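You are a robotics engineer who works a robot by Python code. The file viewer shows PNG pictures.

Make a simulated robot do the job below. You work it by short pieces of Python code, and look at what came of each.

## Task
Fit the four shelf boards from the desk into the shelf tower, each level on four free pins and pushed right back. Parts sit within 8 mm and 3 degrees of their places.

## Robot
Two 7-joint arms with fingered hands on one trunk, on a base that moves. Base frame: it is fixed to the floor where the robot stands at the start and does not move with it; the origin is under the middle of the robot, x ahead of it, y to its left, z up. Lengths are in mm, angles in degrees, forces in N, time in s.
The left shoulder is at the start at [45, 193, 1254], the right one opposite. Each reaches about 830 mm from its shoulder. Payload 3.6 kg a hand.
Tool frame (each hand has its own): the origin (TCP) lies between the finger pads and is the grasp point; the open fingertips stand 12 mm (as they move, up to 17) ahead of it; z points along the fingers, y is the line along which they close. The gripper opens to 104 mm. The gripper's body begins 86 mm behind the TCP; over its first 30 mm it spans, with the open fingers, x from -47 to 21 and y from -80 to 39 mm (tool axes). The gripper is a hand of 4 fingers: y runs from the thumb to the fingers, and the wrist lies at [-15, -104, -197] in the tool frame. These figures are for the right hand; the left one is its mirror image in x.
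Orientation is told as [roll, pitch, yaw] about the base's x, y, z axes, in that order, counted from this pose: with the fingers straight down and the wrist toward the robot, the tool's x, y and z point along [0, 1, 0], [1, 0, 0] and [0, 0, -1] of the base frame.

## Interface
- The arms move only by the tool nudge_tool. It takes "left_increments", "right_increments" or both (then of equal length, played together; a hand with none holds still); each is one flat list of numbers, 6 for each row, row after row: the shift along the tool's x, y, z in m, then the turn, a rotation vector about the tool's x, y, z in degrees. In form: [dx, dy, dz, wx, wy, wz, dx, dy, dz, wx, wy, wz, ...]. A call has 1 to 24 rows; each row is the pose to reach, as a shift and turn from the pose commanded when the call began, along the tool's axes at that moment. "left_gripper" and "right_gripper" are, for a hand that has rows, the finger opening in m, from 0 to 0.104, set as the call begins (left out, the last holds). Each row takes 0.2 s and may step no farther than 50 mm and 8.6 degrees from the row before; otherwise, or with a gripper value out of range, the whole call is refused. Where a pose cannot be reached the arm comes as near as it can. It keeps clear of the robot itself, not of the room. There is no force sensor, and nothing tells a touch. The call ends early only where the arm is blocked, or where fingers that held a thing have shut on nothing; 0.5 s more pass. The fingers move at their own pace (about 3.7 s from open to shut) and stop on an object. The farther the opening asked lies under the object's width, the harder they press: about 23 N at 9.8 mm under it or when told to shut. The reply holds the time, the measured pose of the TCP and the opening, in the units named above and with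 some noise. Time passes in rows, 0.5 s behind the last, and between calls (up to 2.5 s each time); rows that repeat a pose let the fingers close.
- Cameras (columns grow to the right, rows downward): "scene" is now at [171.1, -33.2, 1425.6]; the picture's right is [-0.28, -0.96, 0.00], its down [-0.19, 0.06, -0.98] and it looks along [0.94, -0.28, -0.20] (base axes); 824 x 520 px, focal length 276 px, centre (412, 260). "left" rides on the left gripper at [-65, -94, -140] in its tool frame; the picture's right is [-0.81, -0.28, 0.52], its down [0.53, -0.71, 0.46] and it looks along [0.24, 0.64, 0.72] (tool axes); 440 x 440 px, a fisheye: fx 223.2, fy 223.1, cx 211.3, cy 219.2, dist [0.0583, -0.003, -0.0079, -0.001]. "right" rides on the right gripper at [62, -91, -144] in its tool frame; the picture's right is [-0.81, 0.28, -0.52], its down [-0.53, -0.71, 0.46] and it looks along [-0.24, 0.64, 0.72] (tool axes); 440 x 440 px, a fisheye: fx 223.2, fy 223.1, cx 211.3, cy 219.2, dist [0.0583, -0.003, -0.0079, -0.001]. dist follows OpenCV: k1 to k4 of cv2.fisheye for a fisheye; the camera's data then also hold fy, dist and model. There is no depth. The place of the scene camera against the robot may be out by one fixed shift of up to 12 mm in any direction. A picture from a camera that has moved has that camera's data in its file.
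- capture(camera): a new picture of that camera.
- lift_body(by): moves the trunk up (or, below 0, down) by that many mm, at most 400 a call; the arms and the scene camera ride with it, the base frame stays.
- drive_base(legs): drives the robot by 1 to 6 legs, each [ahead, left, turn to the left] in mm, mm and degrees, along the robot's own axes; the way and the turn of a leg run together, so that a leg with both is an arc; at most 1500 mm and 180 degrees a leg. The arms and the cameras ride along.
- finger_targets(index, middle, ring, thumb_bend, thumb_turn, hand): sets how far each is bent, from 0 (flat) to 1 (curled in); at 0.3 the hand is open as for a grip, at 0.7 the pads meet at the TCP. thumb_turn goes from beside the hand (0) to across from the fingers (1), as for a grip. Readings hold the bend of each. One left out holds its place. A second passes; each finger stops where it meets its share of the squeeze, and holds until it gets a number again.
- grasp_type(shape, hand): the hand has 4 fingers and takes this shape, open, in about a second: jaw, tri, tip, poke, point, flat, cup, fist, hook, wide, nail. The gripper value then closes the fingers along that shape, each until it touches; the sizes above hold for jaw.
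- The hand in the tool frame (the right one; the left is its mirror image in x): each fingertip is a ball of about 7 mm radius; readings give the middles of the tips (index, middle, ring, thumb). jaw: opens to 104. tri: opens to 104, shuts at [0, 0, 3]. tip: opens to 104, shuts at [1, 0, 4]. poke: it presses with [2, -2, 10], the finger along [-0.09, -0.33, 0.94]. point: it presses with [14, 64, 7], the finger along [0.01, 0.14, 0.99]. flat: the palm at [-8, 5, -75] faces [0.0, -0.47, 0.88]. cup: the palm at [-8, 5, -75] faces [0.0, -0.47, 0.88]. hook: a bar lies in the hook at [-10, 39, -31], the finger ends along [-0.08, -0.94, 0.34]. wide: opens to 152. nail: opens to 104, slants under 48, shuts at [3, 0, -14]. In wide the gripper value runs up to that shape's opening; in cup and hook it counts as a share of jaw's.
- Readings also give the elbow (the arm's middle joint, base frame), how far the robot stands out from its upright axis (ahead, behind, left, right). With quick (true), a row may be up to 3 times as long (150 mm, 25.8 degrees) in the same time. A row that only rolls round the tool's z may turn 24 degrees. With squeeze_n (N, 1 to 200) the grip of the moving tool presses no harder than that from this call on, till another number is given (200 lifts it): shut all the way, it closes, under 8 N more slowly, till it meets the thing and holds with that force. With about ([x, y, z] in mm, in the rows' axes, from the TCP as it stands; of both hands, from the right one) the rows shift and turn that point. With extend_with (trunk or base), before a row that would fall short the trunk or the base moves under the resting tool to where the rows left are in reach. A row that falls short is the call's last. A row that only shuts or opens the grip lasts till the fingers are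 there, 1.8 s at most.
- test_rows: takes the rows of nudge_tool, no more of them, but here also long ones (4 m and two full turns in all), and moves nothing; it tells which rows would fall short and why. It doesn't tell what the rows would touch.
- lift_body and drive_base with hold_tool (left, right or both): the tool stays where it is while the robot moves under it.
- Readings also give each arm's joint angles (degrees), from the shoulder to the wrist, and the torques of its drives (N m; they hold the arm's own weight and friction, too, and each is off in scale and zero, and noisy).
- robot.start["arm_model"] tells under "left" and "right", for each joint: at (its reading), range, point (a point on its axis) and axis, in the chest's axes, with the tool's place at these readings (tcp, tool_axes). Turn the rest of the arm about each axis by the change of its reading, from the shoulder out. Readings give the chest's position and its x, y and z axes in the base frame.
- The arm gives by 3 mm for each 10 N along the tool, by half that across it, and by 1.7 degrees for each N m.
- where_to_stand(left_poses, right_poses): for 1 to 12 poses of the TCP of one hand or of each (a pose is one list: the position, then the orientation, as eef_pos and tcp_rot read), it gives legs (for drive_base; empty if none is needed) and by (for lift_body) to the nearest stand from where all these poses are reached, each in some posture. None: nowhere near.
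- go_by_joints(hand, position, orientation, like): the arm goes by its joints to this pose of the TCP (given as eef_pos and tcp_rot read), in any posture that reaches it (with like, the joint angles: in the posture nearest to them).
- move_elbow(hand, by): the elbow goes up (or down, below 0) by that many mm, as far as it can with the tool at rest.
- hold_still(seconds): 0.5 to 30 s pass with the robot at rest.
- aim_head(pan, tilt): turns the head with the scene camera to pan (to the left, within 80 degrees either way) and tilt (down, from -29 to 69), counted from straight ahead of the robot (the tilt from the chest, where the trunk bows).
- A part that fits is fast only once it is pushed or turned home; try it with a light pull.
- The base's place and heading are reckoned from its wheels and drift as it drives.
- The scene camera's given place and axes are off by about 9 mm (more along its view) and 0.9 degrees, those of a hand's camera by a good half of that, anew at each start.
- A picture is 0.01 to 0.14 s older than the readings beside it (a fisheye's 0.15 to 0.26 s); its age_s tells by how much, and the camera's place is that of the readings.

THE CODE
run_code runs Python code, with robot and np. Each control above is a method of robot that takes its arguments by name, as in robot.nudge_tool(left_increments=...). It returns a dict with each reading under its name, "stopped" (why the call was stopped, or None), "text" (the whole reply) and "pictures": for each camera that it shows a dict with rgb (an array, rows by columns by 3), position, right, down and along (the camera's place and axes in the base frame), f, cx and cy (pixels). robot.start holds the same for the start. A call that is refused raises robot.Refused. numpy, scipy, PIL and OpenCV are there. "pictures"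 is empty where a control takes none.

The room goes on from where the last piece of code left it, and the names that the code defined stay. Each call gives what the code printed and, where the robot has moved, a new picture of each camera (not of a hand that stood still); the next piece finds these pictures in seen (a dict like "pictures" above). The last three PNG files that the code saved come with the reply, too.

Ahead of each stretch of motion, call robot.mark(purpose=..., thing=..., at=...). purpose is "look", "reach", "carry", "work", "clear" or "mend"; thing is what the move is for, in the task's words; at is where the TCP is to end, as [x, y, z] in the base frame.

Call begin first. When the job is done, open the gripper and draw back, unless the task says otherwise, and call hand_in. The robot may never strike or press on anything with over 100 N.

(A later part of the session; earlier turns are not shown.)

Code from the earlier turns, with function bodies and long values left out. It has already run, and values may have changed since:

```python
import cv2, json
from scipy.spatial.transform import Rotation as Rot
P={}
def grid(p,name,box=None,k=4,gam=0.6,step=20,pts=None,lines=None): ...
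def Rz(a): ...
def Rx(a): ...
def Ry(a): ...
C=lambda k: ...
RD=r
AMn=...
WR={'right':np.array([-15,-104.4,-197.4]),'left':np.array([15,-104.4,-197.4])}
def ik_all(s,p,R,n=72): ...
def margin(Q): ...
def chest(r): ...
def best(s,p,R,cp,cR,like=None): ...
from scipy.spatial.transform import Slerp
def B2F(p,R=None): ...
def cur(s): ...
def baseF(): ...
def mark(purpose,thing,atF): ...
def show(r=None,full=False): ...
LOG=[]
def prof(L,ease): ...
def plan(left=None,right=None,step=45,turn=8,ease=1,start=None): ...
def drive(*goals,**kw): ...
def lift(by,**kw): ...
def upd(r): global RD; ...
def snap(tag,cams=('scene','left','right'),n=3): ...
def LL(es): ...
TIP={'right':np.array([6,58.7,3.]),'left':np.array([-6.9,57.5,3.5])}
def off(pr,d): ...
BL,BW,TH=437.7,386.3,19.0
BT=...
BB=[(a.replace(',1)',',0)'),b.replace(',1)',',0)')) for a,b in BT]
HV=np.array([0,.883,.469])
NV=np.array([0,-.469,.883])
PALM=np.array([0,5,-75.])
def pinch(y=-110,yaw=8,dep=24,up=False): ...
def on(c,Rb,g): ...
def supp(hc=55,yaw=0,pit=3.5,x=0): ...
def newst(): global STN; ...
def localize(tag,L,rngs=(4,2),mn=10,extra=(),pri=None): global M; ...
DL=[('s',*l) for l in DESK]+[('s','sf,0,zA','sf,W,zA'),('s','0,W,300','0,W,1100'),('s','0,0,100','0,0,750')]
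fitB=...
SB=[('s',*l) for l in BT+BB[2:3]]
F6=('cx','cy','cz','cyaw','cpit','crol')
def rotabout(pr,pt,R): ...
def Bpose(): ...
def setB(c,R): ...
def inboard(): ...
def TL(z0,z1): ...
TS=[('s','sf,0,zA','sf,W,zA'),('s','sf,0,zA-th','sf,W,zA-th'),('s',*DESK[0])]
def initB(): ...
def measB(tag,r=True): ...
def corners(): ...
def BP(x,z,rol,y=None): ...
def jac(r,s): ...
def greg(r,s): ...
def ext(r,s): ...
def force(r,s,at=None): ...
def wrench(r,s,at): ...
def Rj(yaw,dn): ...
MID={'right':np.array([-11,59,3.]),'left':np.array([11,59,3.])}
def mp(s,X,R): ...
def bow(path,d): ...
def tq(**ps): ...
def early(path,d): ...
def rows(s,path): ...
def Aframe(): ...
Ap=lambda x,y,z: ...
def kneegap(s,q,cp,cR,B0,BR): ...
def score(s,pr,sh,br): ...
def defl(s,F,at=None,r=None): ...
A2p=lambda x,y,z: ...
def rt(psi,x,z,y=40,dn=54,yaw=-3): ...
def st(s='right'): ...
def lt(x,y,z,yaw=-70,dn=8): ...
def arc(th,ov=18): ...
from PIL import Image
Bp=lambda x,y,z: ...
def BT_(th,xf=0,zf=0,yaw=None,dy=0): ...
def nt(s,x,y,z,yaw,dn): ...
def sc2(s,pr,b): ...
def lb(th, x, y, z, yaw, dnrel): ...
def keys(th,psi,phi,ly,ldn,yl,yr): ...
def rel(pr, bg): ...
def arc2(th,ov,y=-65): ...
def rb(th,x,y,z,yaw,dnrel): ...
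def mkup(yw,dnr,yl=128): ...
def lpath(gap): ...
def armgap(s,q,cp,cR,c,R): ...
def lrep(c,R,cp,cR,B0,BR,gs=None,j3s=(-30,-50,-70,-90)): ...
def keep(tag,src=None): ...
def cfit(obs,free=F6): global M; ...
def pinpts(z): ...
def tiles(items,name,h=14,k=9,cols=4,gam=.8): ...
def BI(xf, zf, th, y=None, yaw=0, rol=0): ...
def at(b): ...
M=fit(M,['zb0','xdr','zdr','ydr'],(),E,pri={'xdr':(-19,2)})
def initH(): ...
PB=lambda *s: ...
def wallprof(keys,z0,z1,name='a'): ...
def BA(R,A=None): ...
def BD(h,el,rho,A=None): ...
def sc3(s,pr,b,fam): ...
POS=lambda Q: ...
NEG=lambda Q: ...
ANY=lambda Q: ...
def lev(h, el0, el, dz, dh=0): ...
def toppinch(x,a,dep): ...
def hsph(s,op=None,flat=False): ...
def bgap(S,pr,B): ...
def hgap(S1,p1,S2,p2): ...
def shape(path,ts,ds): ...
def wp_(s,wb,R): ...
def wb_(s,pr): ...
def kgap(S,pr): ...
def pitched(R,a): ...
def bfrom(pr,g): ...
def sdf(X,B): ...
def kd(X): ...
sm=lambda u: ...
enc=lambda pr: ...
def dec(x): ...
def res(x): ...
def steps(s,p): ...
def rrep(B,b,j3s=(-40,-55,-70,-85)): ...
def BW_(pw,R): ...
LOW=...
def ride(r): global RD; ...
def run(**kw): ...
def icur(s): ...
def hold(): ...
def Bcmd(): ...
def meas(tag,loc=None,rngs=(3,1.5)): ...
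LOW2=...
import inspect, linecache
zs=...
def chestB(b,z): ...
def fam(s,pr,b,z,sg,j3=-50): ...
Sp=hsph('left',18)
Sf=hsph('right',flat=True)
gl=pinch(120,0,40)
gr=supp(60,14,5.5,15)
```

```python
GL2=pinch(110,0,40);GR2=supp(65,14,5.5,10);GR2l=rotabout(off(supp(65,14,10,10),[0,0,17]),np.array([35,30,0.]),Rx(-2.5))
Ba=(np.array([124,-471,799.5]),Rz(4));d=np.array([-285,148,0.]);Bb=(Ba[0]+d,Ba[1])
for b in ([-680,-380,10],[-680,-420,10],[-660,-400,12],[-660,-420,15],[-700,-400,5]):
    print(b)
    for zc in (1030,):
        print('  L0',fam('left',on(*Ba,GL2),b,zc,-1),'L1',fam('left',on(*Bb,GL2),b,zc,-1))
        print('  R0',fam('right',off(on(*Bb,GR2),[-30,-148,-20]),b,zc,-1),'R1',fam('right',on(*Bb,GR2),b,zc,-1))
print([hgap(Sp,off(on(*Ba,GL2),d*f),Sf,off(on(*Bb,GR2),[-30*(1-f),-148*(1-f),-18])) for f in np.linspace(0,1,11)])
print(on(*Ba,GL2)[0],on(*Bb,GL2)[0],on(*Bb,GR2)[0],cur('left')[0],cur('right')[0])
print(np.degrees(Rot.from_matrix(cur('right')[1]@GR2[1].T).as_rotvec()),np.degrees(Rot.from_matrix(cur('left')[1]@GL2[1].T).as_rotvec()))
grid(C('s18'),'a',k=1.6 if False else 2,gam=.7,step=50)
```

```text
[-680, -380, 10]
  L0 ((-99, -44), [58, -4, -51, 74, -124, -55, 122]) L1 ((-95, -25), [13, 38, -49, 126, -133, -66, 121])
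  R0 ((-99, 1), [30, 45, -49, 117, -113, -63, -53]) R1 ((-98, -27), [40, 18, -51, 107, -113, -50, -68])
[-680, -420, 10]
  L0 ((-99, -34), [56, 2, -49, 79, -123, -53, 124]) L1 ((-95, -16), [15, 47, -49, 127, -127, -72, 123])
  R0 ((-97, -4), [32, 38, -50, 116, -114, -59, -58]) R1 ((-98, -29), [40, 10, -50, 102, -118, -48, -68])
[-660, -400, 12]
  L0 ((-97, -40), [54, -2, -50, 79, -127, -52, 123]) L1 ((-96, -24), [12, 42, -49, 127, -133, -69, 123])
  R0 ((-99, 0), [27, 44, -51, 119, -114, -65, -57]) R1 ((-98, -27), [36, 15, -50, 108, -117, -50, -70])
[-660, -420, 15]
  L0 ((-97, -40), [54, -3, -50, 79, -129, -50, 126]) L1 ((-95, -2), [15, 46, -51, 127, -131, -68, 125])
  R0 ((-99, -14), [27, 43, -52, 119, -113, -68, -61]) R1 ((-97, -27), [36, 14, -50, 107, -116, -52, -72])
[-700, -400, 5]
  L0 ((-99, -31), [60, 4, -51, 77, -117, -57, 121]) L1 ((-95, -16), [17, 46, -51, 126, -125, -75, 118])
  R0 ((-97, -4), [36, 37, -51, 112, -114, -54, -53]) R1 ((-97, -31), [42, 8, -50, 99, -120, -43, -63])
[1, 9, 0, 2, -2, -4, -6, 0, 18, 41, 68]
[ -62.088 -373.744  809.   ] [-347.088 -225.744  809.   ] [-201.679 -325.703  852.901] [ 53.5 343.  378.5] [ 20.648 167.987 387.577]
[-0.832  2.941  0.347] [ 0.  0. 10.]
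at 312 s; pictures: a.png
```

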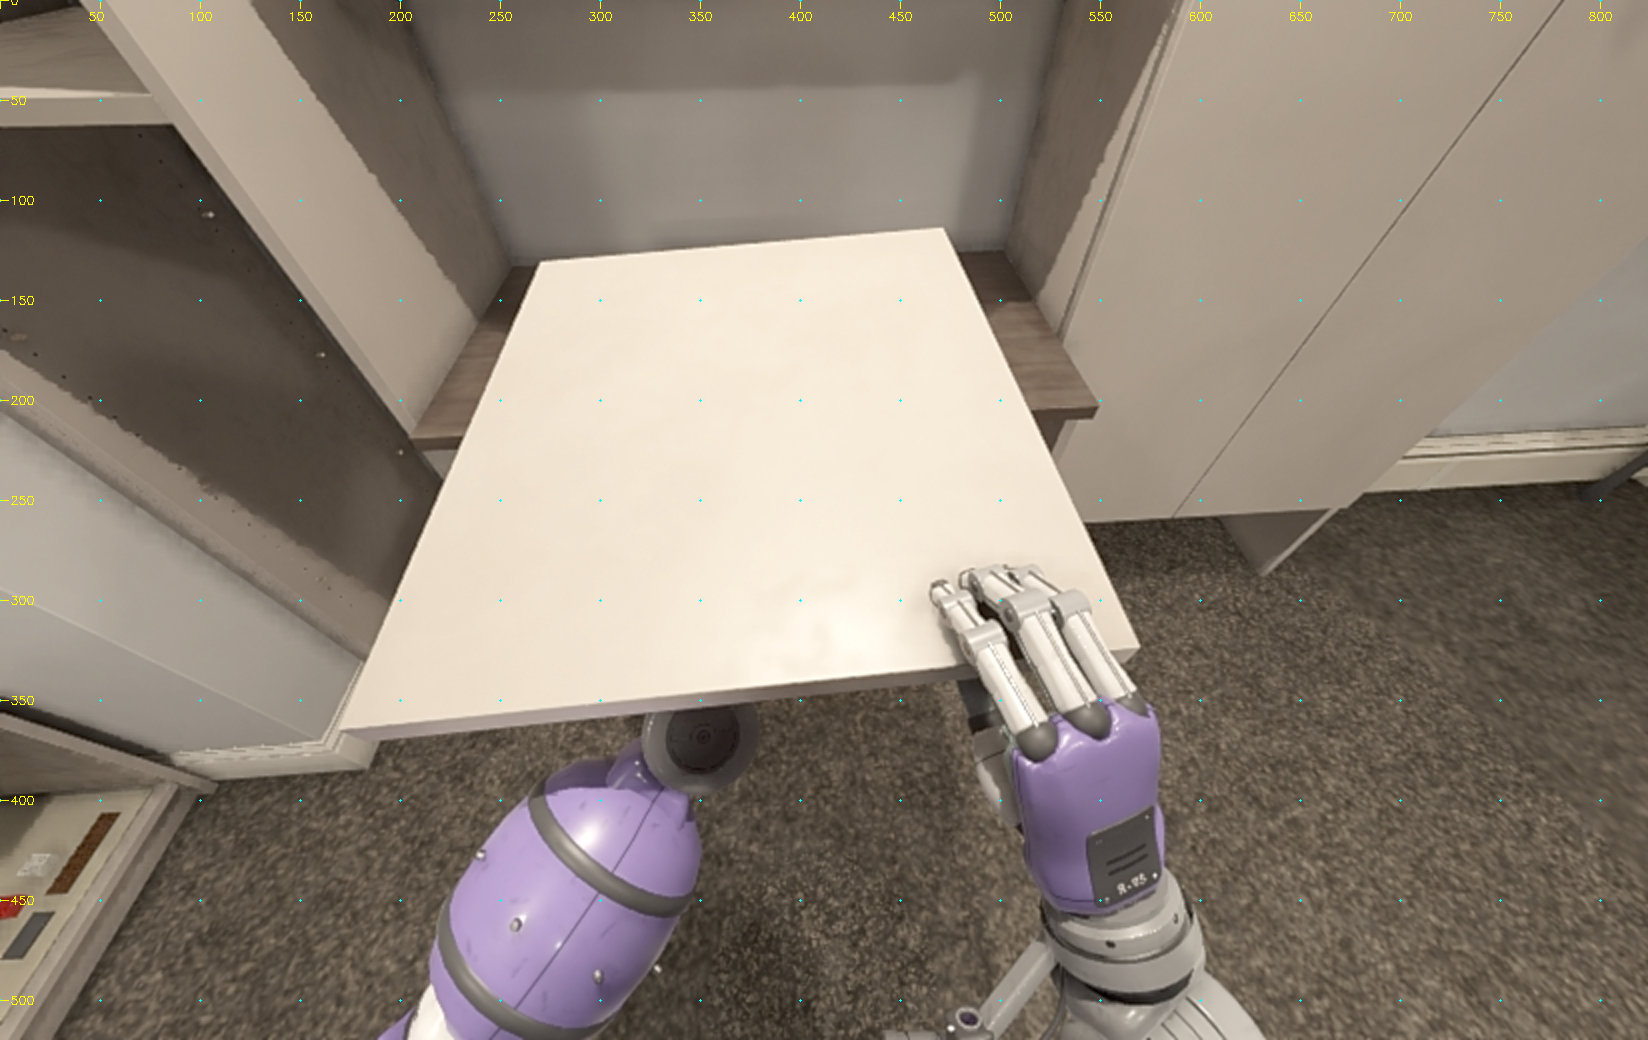

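```python
b=baseF();B0=np.r_[b[:2],0];BR=Rz(b[2])
lc=cur('left');rc=cur('right')
l0=(np.array([49.,340.5,383.5]),lc[1])
pl=plan(left=[off(l0,[-60,-12,0]),off(l0,[-125,-45,30])],right=[off(rc,[-70,-12,6]),off(rc,[-135,-25,20])],step=25,ease=1,start={'left':l0})
c1,R1=B2F(*chest(RD))
print([kgap(Sf,w) for w in pl['right']],[kneegap('right',best('right',*w,c1,R1,like=np.array(RD['right_joint angles']))[0],c1,R1,B0,BR) for w in pl['right']],[hgap(hsph('left',44),a,Sf,w) for a,w in zip(pl['left'],pl['right'])],tq(**pl))
if tq(**pl)=='ok' and min(kgap(Sf,w) for w in pl['right'])>5:
    mark('clear','shelf board 1',pl['left'][-1][0])
    run(left=[l0],lg=44);show()
    run(**pl);show()
```

```text
[111, 90, 70, 50, 31, 12, 2] [23, 11, -2, -14, -15, -27, -32] [45, 45, 43, 39, 34, 27, 23] ok
at 312 s; pictures: scene
```

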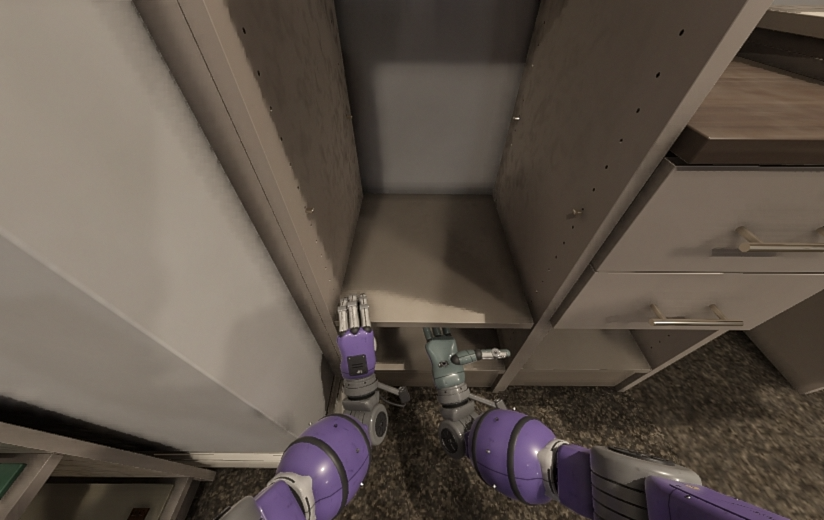

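```python
mark('clear','shelf board 1',l0[0]+[-175,-10,0])
run(left=[l0],lg=44);show()
if RD['left_width']>38:
    b=baseF()
    if drive([b[0]-175,b[1]-10,b[2]]):
        show();newst();snap('65');E=localize('65',LOW,rngs=(3,2,1.5))
        setB(np.array([223,194,374.]),np.eye(3));E2=fitB('65',[SB[0],SB[2],SB[4]],free=('cx','cz','cyaw'),rngs=(3,1.5));corners()
        grid(C('s65'),'a',(300,120,600,330),4,gam=.7,step=50)
        grid(C('r65'),'b',k=2,gam=.5,step=50)
```

```text
t 313.0 stopped None base [-566.9  176.9   15. ] chest [-424.  217.  790.] bow 47.6 travel [0.0, 536.0] out [662.0, 290.0, 260.0, 337.0]
  left [ 48.7 339.9 384.3] err [-0.3 -0.6  0.8] [ 0.1 -0.2 -0.2] w 19.4 bend [0.62, 0.62, 0.63, 0.62, 1.0] elbow [-321.  412.  493.] 
      q [71.6, -1.0, -70.5, 33.5, -117.2, -88.4, 150.8] tq [10.88, -1.68, 2.13, 4.35, -0.43, -0.62, -0.07]
  right [ 20.  167.9 388.7] err [-0.7 -0.1  1.1] [ 0.2 -0.2  0.1] w 168.9 bend [0.0, 0.0, 0.0, 0.0, 0.02] elbow [-262.  -12.  479.] 
      q [60.9, 17.4, -65.0, 50.6, -113.3, -83.6, -29.1] tq [7.13, 1.35, 2.07, 3.03, -0.44, -0.85, -0.08]
  ! left joints allow a turn about the tool's z of [100.0, -20.0]
at 313 s; pictures: scene, left
```

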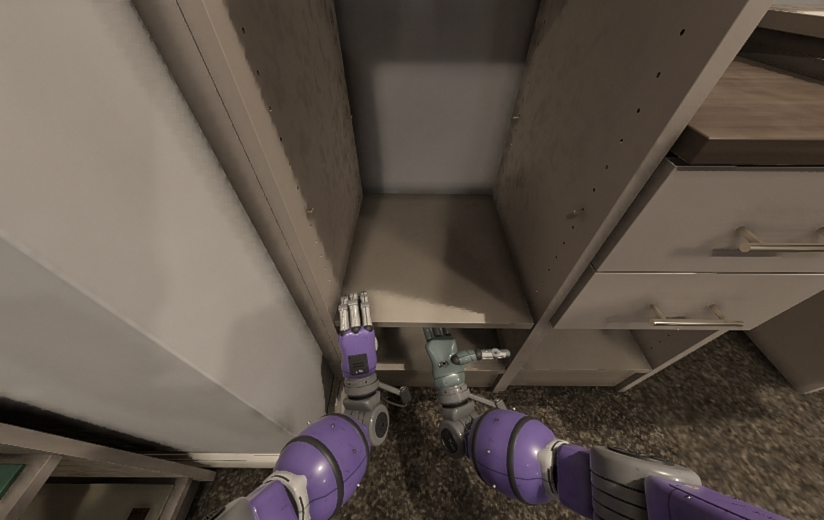

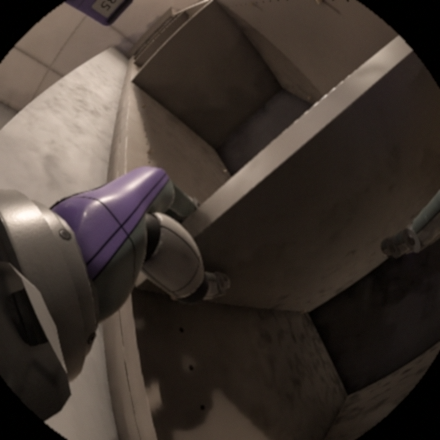

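```python
run(left=[l0],lg=44);print(RD['t'],RD['left_width'])
if RD['left_width']>38:
    b=baseF()
    if drive([b[0]-175,b[1]-10,b[2]]):
        show();newst();snap('65');E=localize('65',LOW,rngs=(3,2,1.5))
        setB(np.array([223,194,374.]),np.eye(3));E2=fitB('65',[SB[0],SB[2],SB[4]],free=('cx','cz','cyaw'),rngs=(3,1.5));corners()
        grid(C('s65'),'a',(300,120,600,330),4,gam=.7,step=50)
        grid(C('r65'),'b',k=2,gam=.5,step=50)
```

```text
313.7 42.7
t 315.8 stopped None base [-744.7  169.8   15. ] chest [-599.  206.  789.] bow 47.6 travel [0.0, 536.0] out [662.0, 290.0, 260.0, 337.0]
  left [-125.2  329.2  384.5] err [0. 0. 0.] [0. 0. 0.] w 42.7 bend [0.53, 0.53, 0.53, 0.54, 1.0] elbow [-497.  399.  494.] 
      q [71.6, -0.9, -70.6, 33.6, -117.1, -88.2, 150.7] tq [10.98, -2.48, 1.91, 4.01, -0.35, -0.68, -0.04]
  right [-153.7  157.2  388.6] err [0. 0. 0.] [0. 0. 0.] w 168.9 bend [0.0, 0.0, 0.0, 0.0, 0.02] elbow [-439.  -20.  483.] 
      q [60.9, 17.4, -65.0, 50.6, -113.3, -83.6, -29.1] tq [7.34, 1.08, 2.18, 3.21, -0.46, -0.79, -0.1]
yaw15=-8.71±0.09; ox15=429.10±0.60; oy15=-97.78±0.44 rms 0.5
s65 0,0,520 | 0,0,740 30 0.84 0.05
s65 xdr,-120,zdr | xdr,-400,zdr 28 -0.6 0.11
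cx=218.74±2.09; cz=373.14±2.01; cyaw=-0.57±0.30 rms 0.14
gaps rear L/R 5.0 -1.3 front L/R 0.7 3.0 | rear X [439.5 435.7] front X [ 1.8 -2. ] | bottom z RL,RR,FL,FR [373.1 373.1 373.1 373.1]
at 316 s; pictures: scene, right, left, a.png, b.png
```

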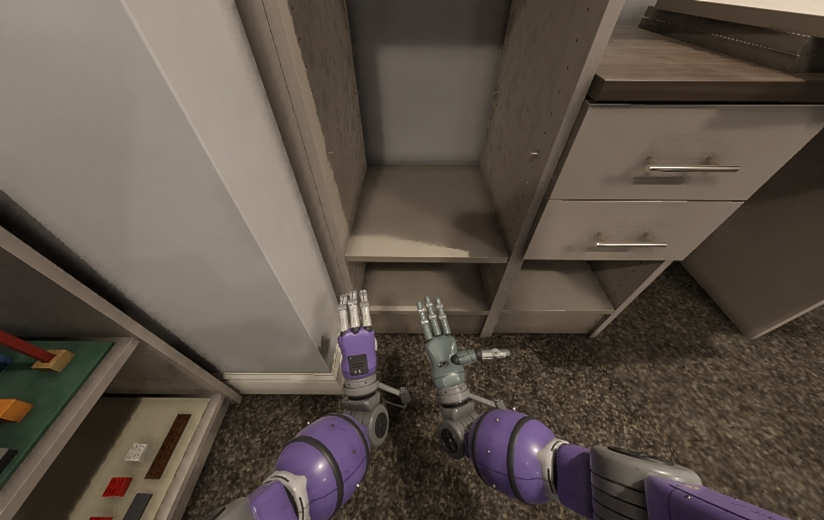

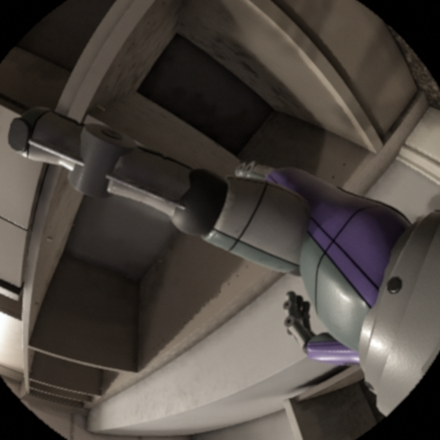

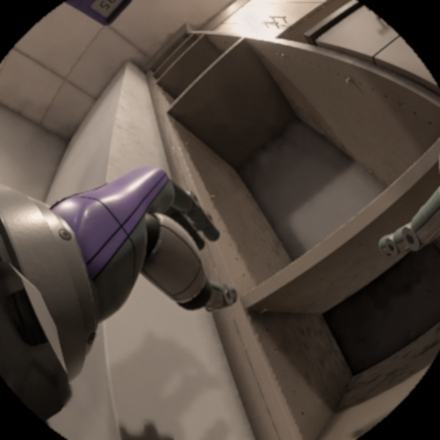

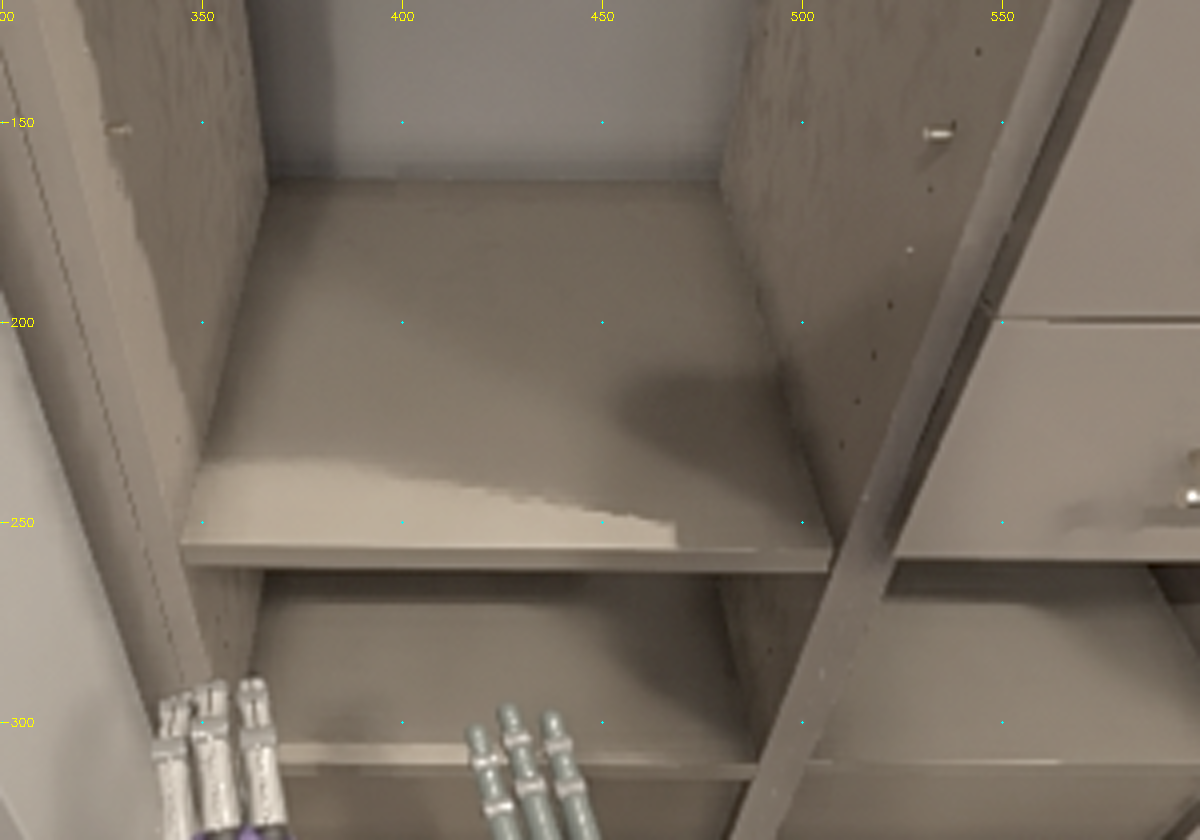

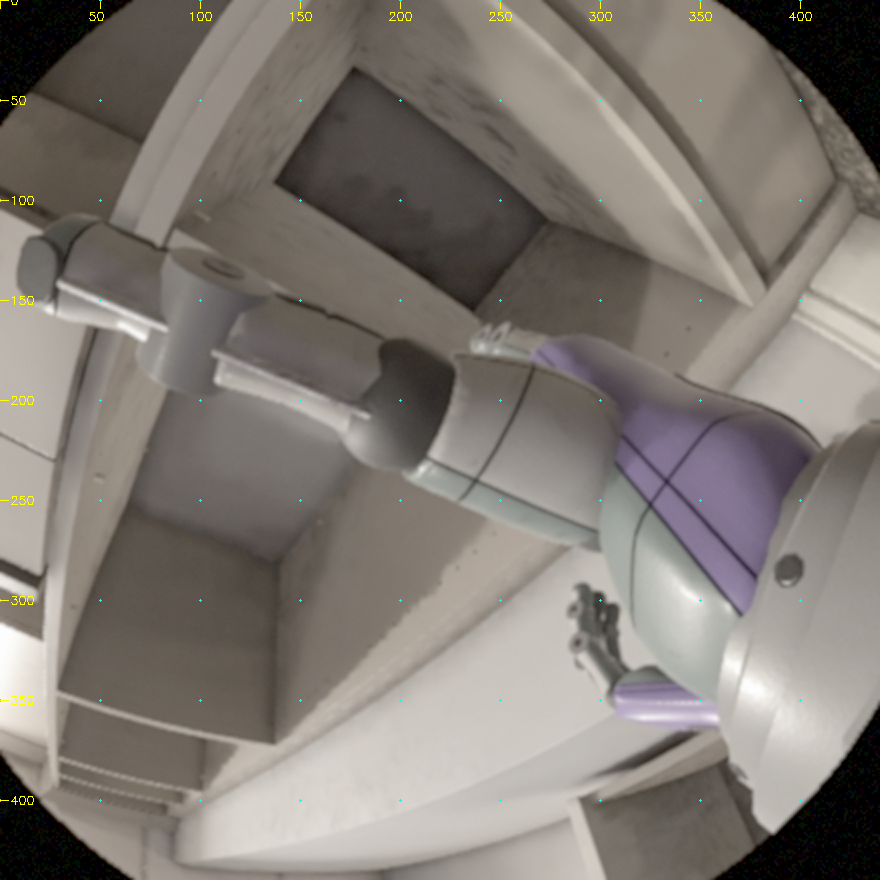

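```python
BD=np.array([-680,-420,10.])
gp=on(*Ba,GL2);wait0=off(on(*Bb,GR2),[-35,-208,-22])
mark('reach','shelf board 2',gp[0])
if lift(240):
    show()
    pl=plan(left=[rel(off(gp,[-150,30,0]),BD)],right=[rel(wait0,BD)],step=40)
    print(tq(**pl),[hgap(hsph('left',44),a,Sf,w) for a,w in zip(pl['left'],pl['right'])])
    if tq(**pl)=='ok' and min(hgap(hsph('left',44),a,Sf,w) for a,w in zip(pl['left'],pl['right']))>12 and run(**pl):
        show()
        drive(BD);upd(robot.aim_head(pan=-8,tilt=42));show()
        newst();snap('66');E=localize('66',DL[:6],rngs=(8,4,2))
        setB(*Ba);grid(C('s66'),'a',k=2,gam=.7,step=50,lines=LL(BT)+LL([l[1:] for l in DL]))
```

```text
t 319.2 stopped None base [-744.9  175.6   14.7] chest [-662.  195. 1025.] bow 37.3 travel [-240.0, 296.0] out [662.0, 293.0, 260.0, 287.0]
  left [-119.2  333.5  683.8] err [0. 0. 0.] [0. 0. 0.] w 42.7 bend [0.53, 0.53, 0.53, 0.54, 1.0] elbow [-497.  367.  772.] 
      q [73.4, -7.5, -74.0, 17.9, -112.1, -89.5, 158.5] tq [14.14, -1.98, 2.2, 3.43, -0.16, -0.61, -0.13]
  right [-154.6  159.8  627.8] err [0. 0. 0.] [0. 0. 0.] w 168.9 bend [0.0, 0.0, 0.0, 0.0, 0.02] elbow [-465.   26.  730.] 
      q [59.9, 8.6, -63.7, 30.3, -114.3, -81.8, -19.1] tq [9.21, 0.49, 1.91, 2.9, -0.28, -0.78, -0.17]
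ok [50, 54, 59, 64, 69, 75, 81, 84]
t 321.4 stopped None base [-744.9  175.6   14.7] chest [-662.  195. 1025.] bow 37.3 travel [-240.0, 296.0] out [513.0, 293.0, 369.0, 498.0]
  left [-285.2  289.5  810.2] err [-0.4 -0.4  1.2] [0.2 0.1 0.1] w 43.0 bend [0.53, 0.53, 0.53, 0.54, 1.0] elbow [-642.  515.  732.] 
      q [53.1, 25.9, -73.2, 110.4, -106.6, -72.2, 103.7] tq [8.32, 0.9, 3.59, 6.11, -0.89, -0.29, 0.01]
  right [-294.2  100.7  831.9] err [-0.5  2.1  1. ] [-0.  0. -0.] w 168.9 bend [0.0, 0.0, 0.0, 0.0, 0.02] elbow [-529. -211.  802.] 
      q [36.5, 52.6, -59.8, 119.1, -108.0, -71.6, -55.0] tq [4.68, 5.52, 3.17, 5.02, -0.79, -0.61, -0.1]
  ! left joints allow a turn about the tool's z of [240.0, -130.0]
  ! right joints allow a turn about the tool's z of [140.0, -150.0]
t 328.0 stopped None base [-680.1 -418.8    9.7] chest [-598. -408. 1026.] bow 37.2 travel [-241.0, 296.0] out [513.0, 293.0, 369.0, 498.0]
  left [-211.3 -346.1  811.4] err [-0.4  0.8  1.2] [-0.  0.  0.] w 43.0 bend [0.53, 0.53, 0.53, 0.54, 1.0] elbow [-550.  -94.  734.] 
      q [53.1, 25.8, -73.2, 110.3, -106.7, -72.2, 103.7] tq [7.24, 1.32, 3.59, 6.06, -0.77, -0.19, -0.02]
  right [-238.3 -532.8  831.9] err [1.  1.1 1.2] [0. 0. 0.] w 168.9 bend [0.0, 0.0, 0.0, 0.0, 0.02] elbow [-496. -821.  803.] 
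      q [36.4, 52.5, -59.8, 119.1, -108.2, -71.7, -54.9] tq [4.24, 6.18, 3.65, 5.14, -0.67, -0.53, -0.08]
yaw16=-8.72±0.13; ox16=425.75±1.11; oy16=-97.74±0.70 rms 0.26
at 328 s; pictures: scene, right, left, a.png
```

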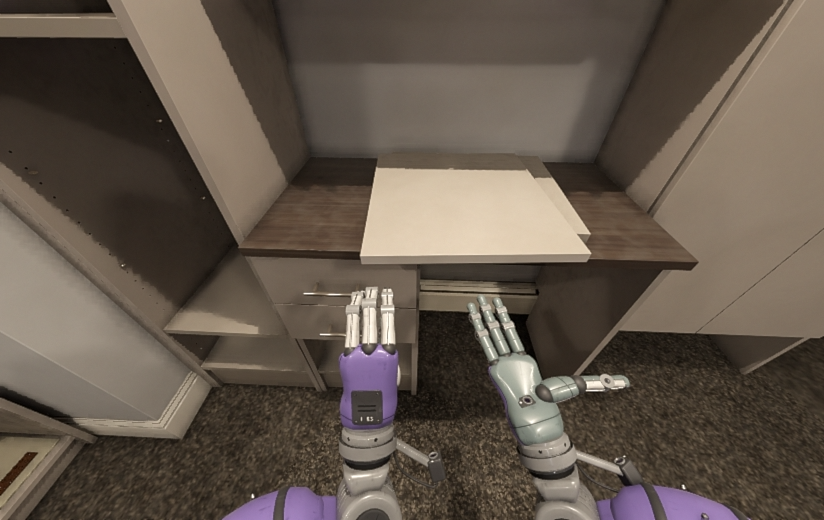

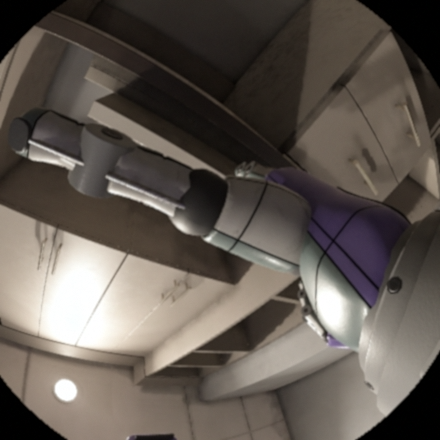

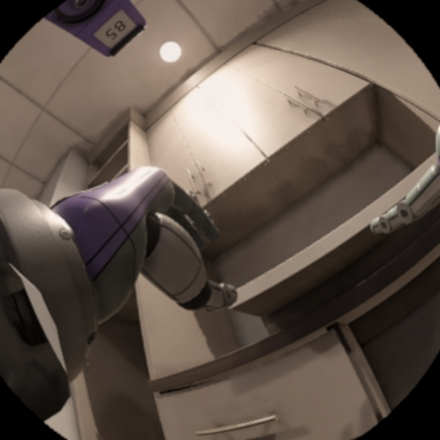

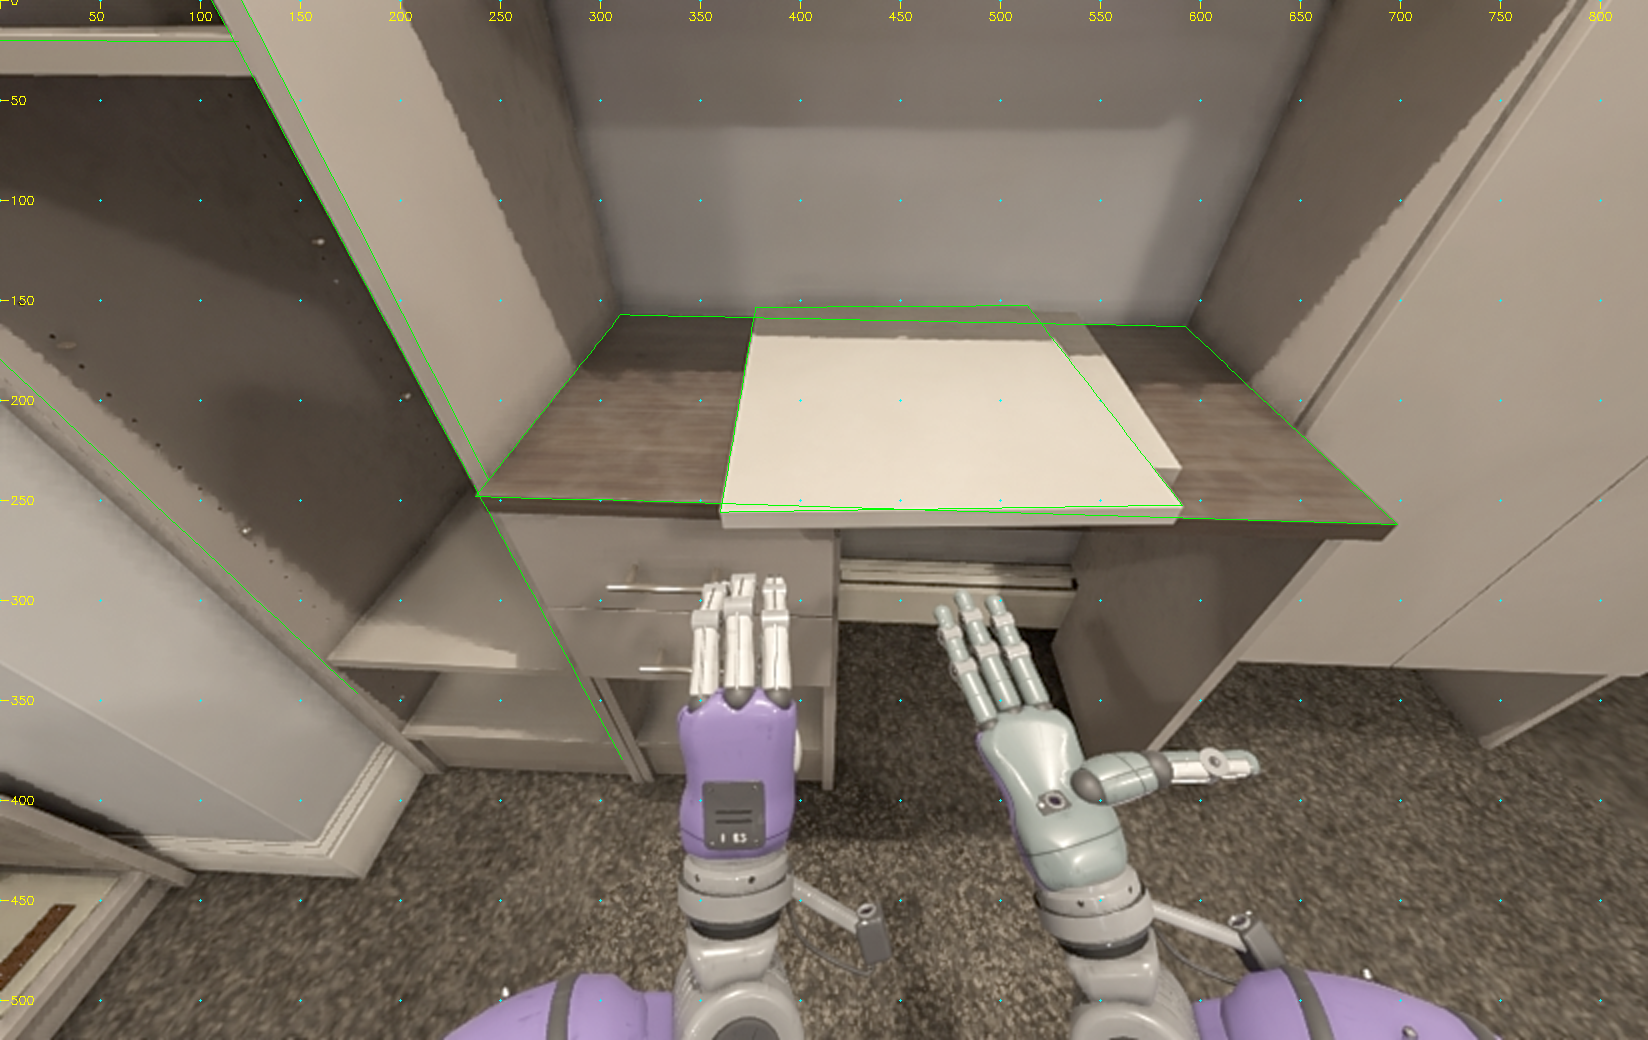

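```python
setB(*Ba);E=fitB('66',SB+[('l',*BB[2]),('l',*BT[2])],free=('cx','cy','cz','cyaw'),rngs=(4,2,1.5));print([ (e[0],len(e[3])) for e in E])
zc=M['cz'];setB(*Ba);fitB('66',SB,rngs=(3,2,1.5))
Ba=(np.array([M['cx'],M['cy'],800.5]),Rz(M['cyaw']));Bb=(Ba[0]+d,Ba[1]);gp=on(*Ba,GL2);wait0=off(on(*Bb,GR2),[-35,-208,-22])
if abs(zc-800)<6:
    pl=plan(left=[off(gp,[-60,0,0]),gp],step=28,ease=1)
    if tq(**pl)=='ok' and run(**pl):
        show();TQ0=RD
        run(left=[gp],lg=0);show(full=True);print(force(RD,'left')-force(TQ0,'left'))
```

```text
cx=120.17±0.36; cy=-471.67±0.48; cz=801.31±0.20; cyaw=3.60±0.16 rms 0.25
[('s66', 16), ('s66', 30), ('s66', 30), ('s66', 29), ('s66', 30), ('l66', 16), ('l66', 27)]
cx=122.41±0.43; cy=-471.73±0.47; cyaw=3.63±0.17 rms 0.15
t 329.8 stopped None base [-676.6 -418.5    9.7] chest [-595. -408. 1026.] bow 37.2 travel [-241.0, 296.0] out [626.0, 293.0, 295.0, 498.0]
  left [ -64.5 -372.   809.3] err [-1.4  1.2 -0.7] [ 0.1 -0.1 -0. ] w 43.0 bend [0.53, 0.53, 0.53, 0.54, 1.0] elbow [-453. -155.  749.] 
      q [67.8, 10.7, -67.7, 82.1, -102.1, -65.5, 116.1] tq [12.02, -1.21, 4.49, 6.49, -0.57, -0.34, -0.08]
  right [-234.9 -532.3  831.9] err [0.9 1.2 1.2] [0. 0. 0.] w 168.9 bend [0.0, 0.0, 0.0, 0.0, 0.02] elbow [-492. -821.  803.] 
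      q [36.4, 52.5, -59.8, 119.1, -108.1, -71.7, -54.9] tq [4.34, 6.56, 3.63, 5.28, -0.77, -0.5, -0.08]
  ! left joints allow a turn about the tool's z of [230.0, -50.0]
t 331.6 stopped None base [-676.6 -418.5    9.7] chest [-595. -408. 1026.] bow 37.2 travel [-241.0, 296.0] out [626.0, 293.0, 296.0, 498.0]
  left [ -63.5 -371.   811.5] err [-0.5  2.3  1.5] [ 0.2 -0.2 -0. ] w 10.8 bend [0.65, 0.65, 0.65, 0.64, 1.0] elbow [-453. -154.  749.] 
      q [67.8, 10.8, -67.7, 82.4, -102.1, -65.4, 115.9] tq [10.9, -0.54, 3.47, 4.98, -0.06, -0.02, 0.03]
      tips [[-7.1, 12.8, 4.4], [11.9, 13.6, 3.7], [27.5, 13.4, 1.1], [-0.1, -14.4, 3.2]] 
      F [[-58.7, -377.8, 824.3], [-60.6, -358.9, 825.2], [-64.2, -343.5, 825.0], [-60.3, -370.8, 797.1]]
  right [-235.1 -532.3  831.9] err [0.7 1.1 1.2] [0. 0. 0.] w 168.9 bend [0.0, 0.0, 0.0, 0.0, 0.02] elbow [-492. -821.  803.] 
      q [36.4, 52.5, -59.8, 119.1, -108.2, -71.7, -54.9] tq [3.86, 5.87, 3.38, 5.12, -0.68, -0.46, -0.09]
      tips [[11.7, 95.9, -23.7], [-10.5, 106.1, -18.4], [-33.3, 97.2, -23.6], [106.9, -46.2, -89.5]] 
      F [[-155.8, -518.8, 773.4], [-151.7, -494.1, 774.5], [-168.4, -475.6, 773.1], [-275.3, -657.5, 766.4]]
  ! left joints allow a turn about the tool's z of [230.0, -50.0]
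[ 0.1 -0.2 -3.2]
at 332 s; pictures: scene, left
```

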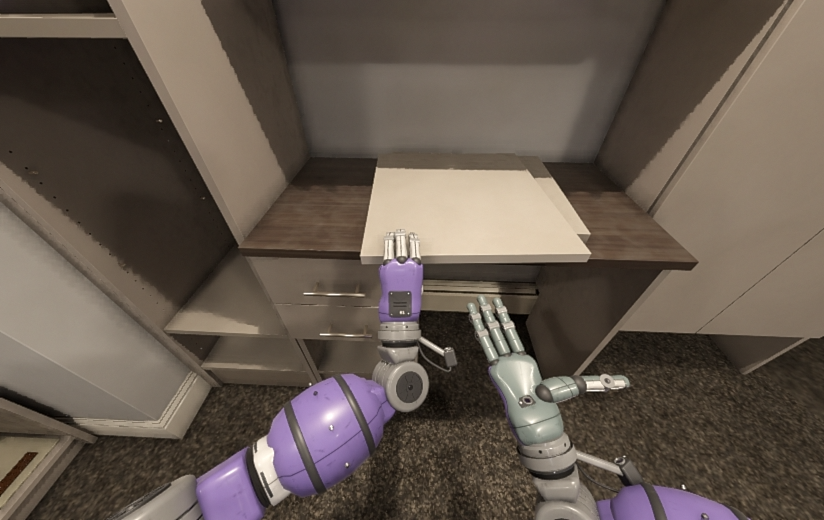

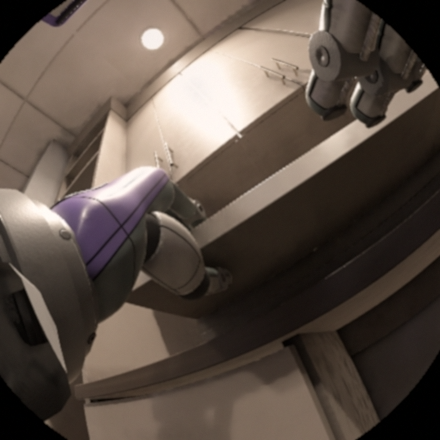

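```python
def pull(Ba,dx,lf=13):
    v=Ba[1]@np.r_[GL2[0][:2],0];d=v*dx/v[0];Bb=(Ba[0]+d,Ba[1]);gp=cur('left');rc=cur('right');w1=off(on(*Bb,GR2),[0,0,-12])
    fs=np.r_[0,prof(np.linalg.norm(d)/26,2)];L=[];R_=[]
    for f in fs:
        L.append((gp[0]+d*f+[0,0,lf if f>0 else 8],Ry(1)@gp[1]))
        D=w1[0]-rc[0];g=np.clip((f-.7)/.3,0,1);ex=D[1]-d[1]
        R_.append((rc[0]+[D[0]*f,d[1]*f+ex*g,D[2]*g],Slerp([0,1],Rot.from_matrix([rc[1],w1[1]]))(min(f,1)).as_matrix()))
    return dict(left=L,right=R_),Bb
pl,Bb=pull(Ba,-283);print(Bb[0],len(pl['left']),steps('right',pl['right']),[hgap(Sp,a,Sf,w) for a,w in zip(pl['left'],pl['right'])])
if tq(**pl)=='ok' and min(hgap(Sp,a,Sf,w) for a,w in zip(pl['left'],pl['right']))>10:
    mark('carry','shelf board 2',on([223,194,M['z2']+8],np.eye(3),GL2)[0])
    run(**pl);show(full=True);snap('67',cams=('scene',))
    setB(Bb[0]+[0,0,5],Bb[1]@Ry(1.3));E=fitB('67',SB,rngs=(8,4,2));E=fitB('67',SB,free=F6,rngs=(2,1.5),pri=PB(5,5,4,2,1,1));inboard();corners()
    grid(C('s67'),'a',(200,120,640,440),3,gam=.7,step=50,lines=LL(BT))
```

```text
[-160.591 -321.487  800.5  ] 16 (np.float64(27.0), np.float64(0.03)) [31, 29, 31, 36, 36, 40, 50, 55, 58, 58, 60, 55, 54, 60, 67, 71]
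t 336.0 stopped None base [-676.6 -418.5    9.7] chest [-594. -408. 1025.] bow 37.3 travel [-241.0, 296.0] out [582.0, 292.0, 509.0, 315.0]
  left [-346.2 -222.7  823.7] err [-0.1  0.3  0.7] [ 0.1 -0.  -0. ] w 9.0 bend [0.69, 0.68, 0.68, 0.63, 1.0] elbow [-648.   32.  824.] 
      q [36.6, 58.1, -75.1, 132.2, -117.0, -84.9, 112.2] tq [5.43, 7.51, 5.0, 10.36, -3.44, -1.83, 0.09]
      tips [[-6.4, 10.1, 4.3], [11.3, 10.5, 4.3], [27.3, 11.3, -0.1], [-1.1, -19.2, 3.8]] 
      F [[-341.3, -228.8, 833.7], [-342.4, -211.2, 834.2], [-347.8, -195.5, 835.1], [-342.7, -223.5, 804.4]]
  right [-201.6 -323.5  841.5] err [-0.4  0.5 -0.4] [0.1 0.1 0.3] w 168.9 bend [0.0, 0.0, 0.0, 0.0, 0.02] elbow [-457. -639.  716.] 
      q [49.4, 15.3, -63.5, 100.7, -106.7, -59.8, -73.2] tq [6.65, -1.68, 2.71, 6.43, -0.8, -0.28, -0.05]
      tips [[11.7, 95.9, -23.7], [-10.5, 106.1, -18.4], [-33.3, 97.2, -23.6], [106.9, -46.2, -89.5]] 
      F [[-122.4, -310.1, 782.9], [-118.3, -285.5, 783.9], [-135.0, -266.9, 782.6], [-242.1, -448.7, 776.3]]
  ! left joints allow a turn about the tool's z of [60.0, -90.0]
  ! right joints allow a turn about the tool's z of [150.0, -100.0]
cx=-157.15±0.21; cy=-317.19±0.34; cyaw=5.46±0.11 rms 0.24
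cx=-156.72±0.32; cy=-317.76±0.71; cz=804.30±0.55; cyaw=5.52±0.13; cpit=1.29±0.13; crol=0.36±0.38 rms 0.13
left [[-175.8, 106.4, 24.8], [-175.2, 124.1, 25.1], [-179.1, 140.2, 25.9], [-176.0, 111.6, -4.5]]
right [[35.4, 4.2, -20.6], [41.8, 28.3, -19.6], [27.0, 48.4, -21.4], [-96.9, -122.3, -29.4]]
hn [[-6.4, 41.7, 67.6], [11.3, 42.0, 67.4], [27.3, 40.7, 63.2], [-1.1, 15.6, 80.9]] cam [-325.3   54.4  -78. ] wrist [-376.1  134.1  -90.9]
gaps rear L/R 494.4 -489.1 front L/R 536.5 -531.1 | rear X [42.5 79.6] front X [-393. -356.] | bottom z RL,RR,FL,FR [800.6 798.2 810.5 808. ]
at 336 s; pictures: scene, right, left, a.png
```

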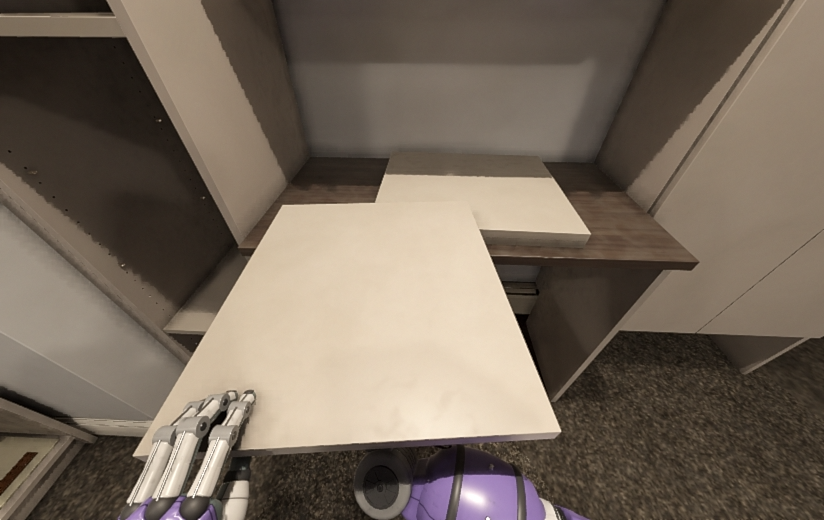

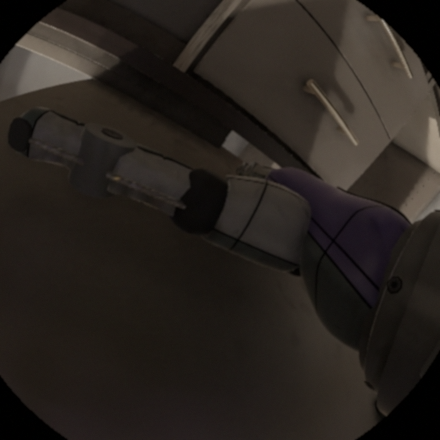

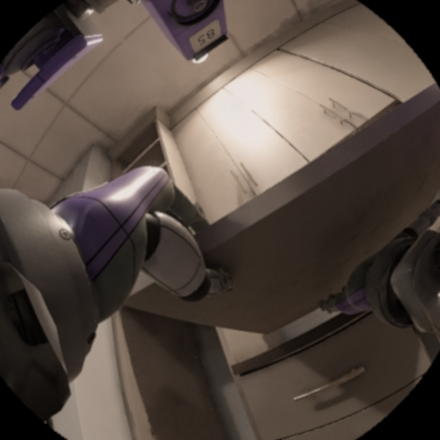

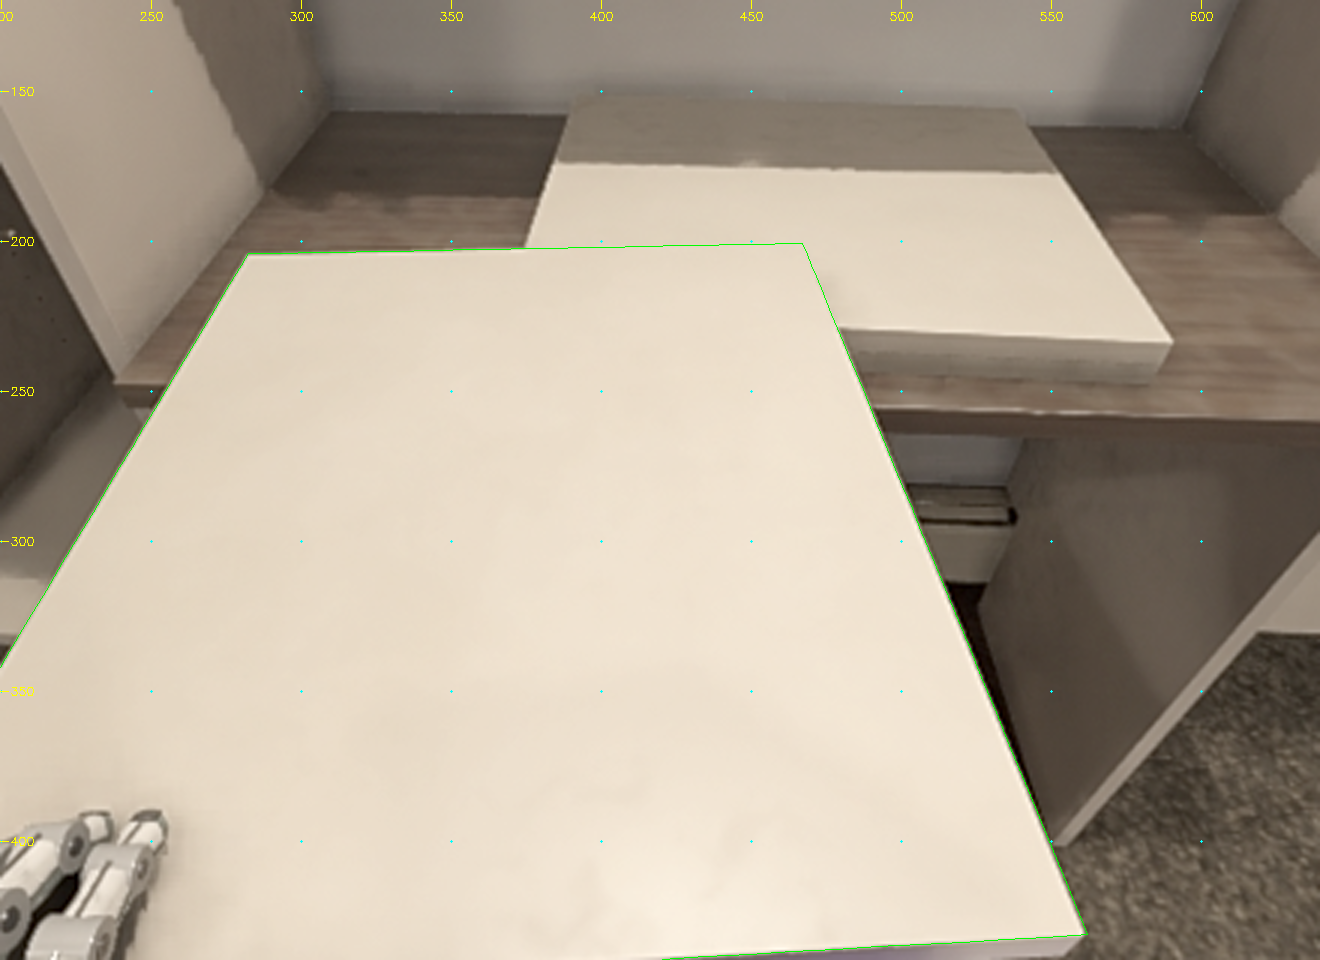

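```python
cB=np.array([M['cx'],M['cy'],826.]);RB=Rz(M['cyaw'])
lc=cur('left');gr_=on(cB,RB,GR2l);gl_=(np.r_[lc[0][:2],836.5],Ry(-1)@lc[1])
rc=cur('right');mid=(np.r_[gr_[0][:2],rc[0][2]+17],Slerp([0,1],Rot.from_matrix([rc[1],gr_[1]]))(.6).as_matrix())
pl=plan(left=[gl_],right=[mid,gr_],step=9,turn=3,ease=1);print(len(pl['left']),gr_[0]-rc[0])
if tq(**pl)=='ok' and run(**pl):
    show(full=True);snap('68',cams=('scene',));setB(cB,RB);E=fitB('68',SB,free=F6,rngs=(5,3,1.5),pri=PB(5,5,6,2,2,2));inboard();corners()
    print(force(RD,'left'),force(RD,'right',Bpose()[0]))
    grid(C('s68'),'a',(100,120,640,520),2,gam=.7,step=50,lines=LL(BT))
```

```text
7 [ 0.433  4.024 49.124]
t 338.0 stopped None base [-676.6 -418.5    9.7] chest [-594. -408. 1026.] bow 37.3 travel [-241.0, 296.0] out [587.0, 292.0, 512.0, 321.0]
  left [-346.1 -221.1  838.9] err [-0.1  1.9  2.4] [ 0.1 -0.2 -0. ] w 9.2 bend [0.66, 0.65, 0.65, 0.63, 1.0] elbow [-648.   34.  827.] 
      q [36.8, 58.8, -74.5, 134.3, -117.3, -84.5, 111.2] tq [3.31, 7.26, 2.38, 6.14, -0.65, -0.45, 0.07]
      tips [[-6.7, 12.0, 3.7], [11.1, 12.8, 5.3], [28.3, 13.6, 0.2], [1.7, -16.8, 2.9]] 
      F [[-342.1, -227.6, 850.9], [-341.6, -209.7, 851.7], [-347.8, -192.9, 852.5], [-343.3, -219.2, 822.1]]
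  right [-199.7 -318.9  888.3] err [ 1.1  1.  -2.7] [-0.2  1.9 -0.3] w 166.2 bend [0.0, 0.0, 0.0, 0.08, 0.0] elbow [-444. -640.  717.] 
      q [51.5, 16.4, -62.0, 107.8, -102.6, -54.9, -80.4] tq [15.71, -5.53, 6.48, 13.34, -4.4, -0.92, -0.51]
      tips [[12.0, 97.1, -26.3], [-9.9, 106.7, -20.8], [-32.6, 96.8, -24.0], [109.0, -39.3, -96.2]] 
      F [[-117.8, -305.2, 830.2], [-114.8, -280.8, 831.3], [-132.1, -262.8, 831.0], [-229.4, -447.5, 815.6]]
  ! left joints allow a turn about the tool's z of [50.0, -80.0]
  ! right joints allow a turn about the tool's z of [160.0, -120.0]
cx=-152.05±0.95; cy=-321.22±1.27; cz=821.06±1.88; cyaw=5.71±0.13; cpit=-4.14±0.38; crol=3.71±0.36 rms 0.48
left [[-177.1, 114.6, 35.4], [-174.8, 132.4, 34.9], [-179.2, 149.8, 34.9], [-179.6, 121.2, 6.2]]
right [[36.2, 13.0, 5.7], [41.7, 36.9, 4.8], [26.3, 56.5, 4.4], [-89.7, -117.6, 8.7]]
hn [[-6.7, 43.1, 66.2], [11.1, 44.5, 67.2], [28.3, 42.9, 62.4], [1.7, 17.3, 79.0]] cam [-333.6   57.9  -54.6] wrist [-384.8  137.1  -68.6]
gaps rear L/R 497.8 -492.6 front L/R 541.2 -536.0 | rear X [45.1 85.2] front X [-389.3 -349.2] | bottom z RL,RR,FL,FR [849.3 824.4 817.7 792.8]
[-0.2  0.6  0. ] [-0.6 -1.7 19.7]
at 338 s; pictures: scene, right, left, a.png
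```

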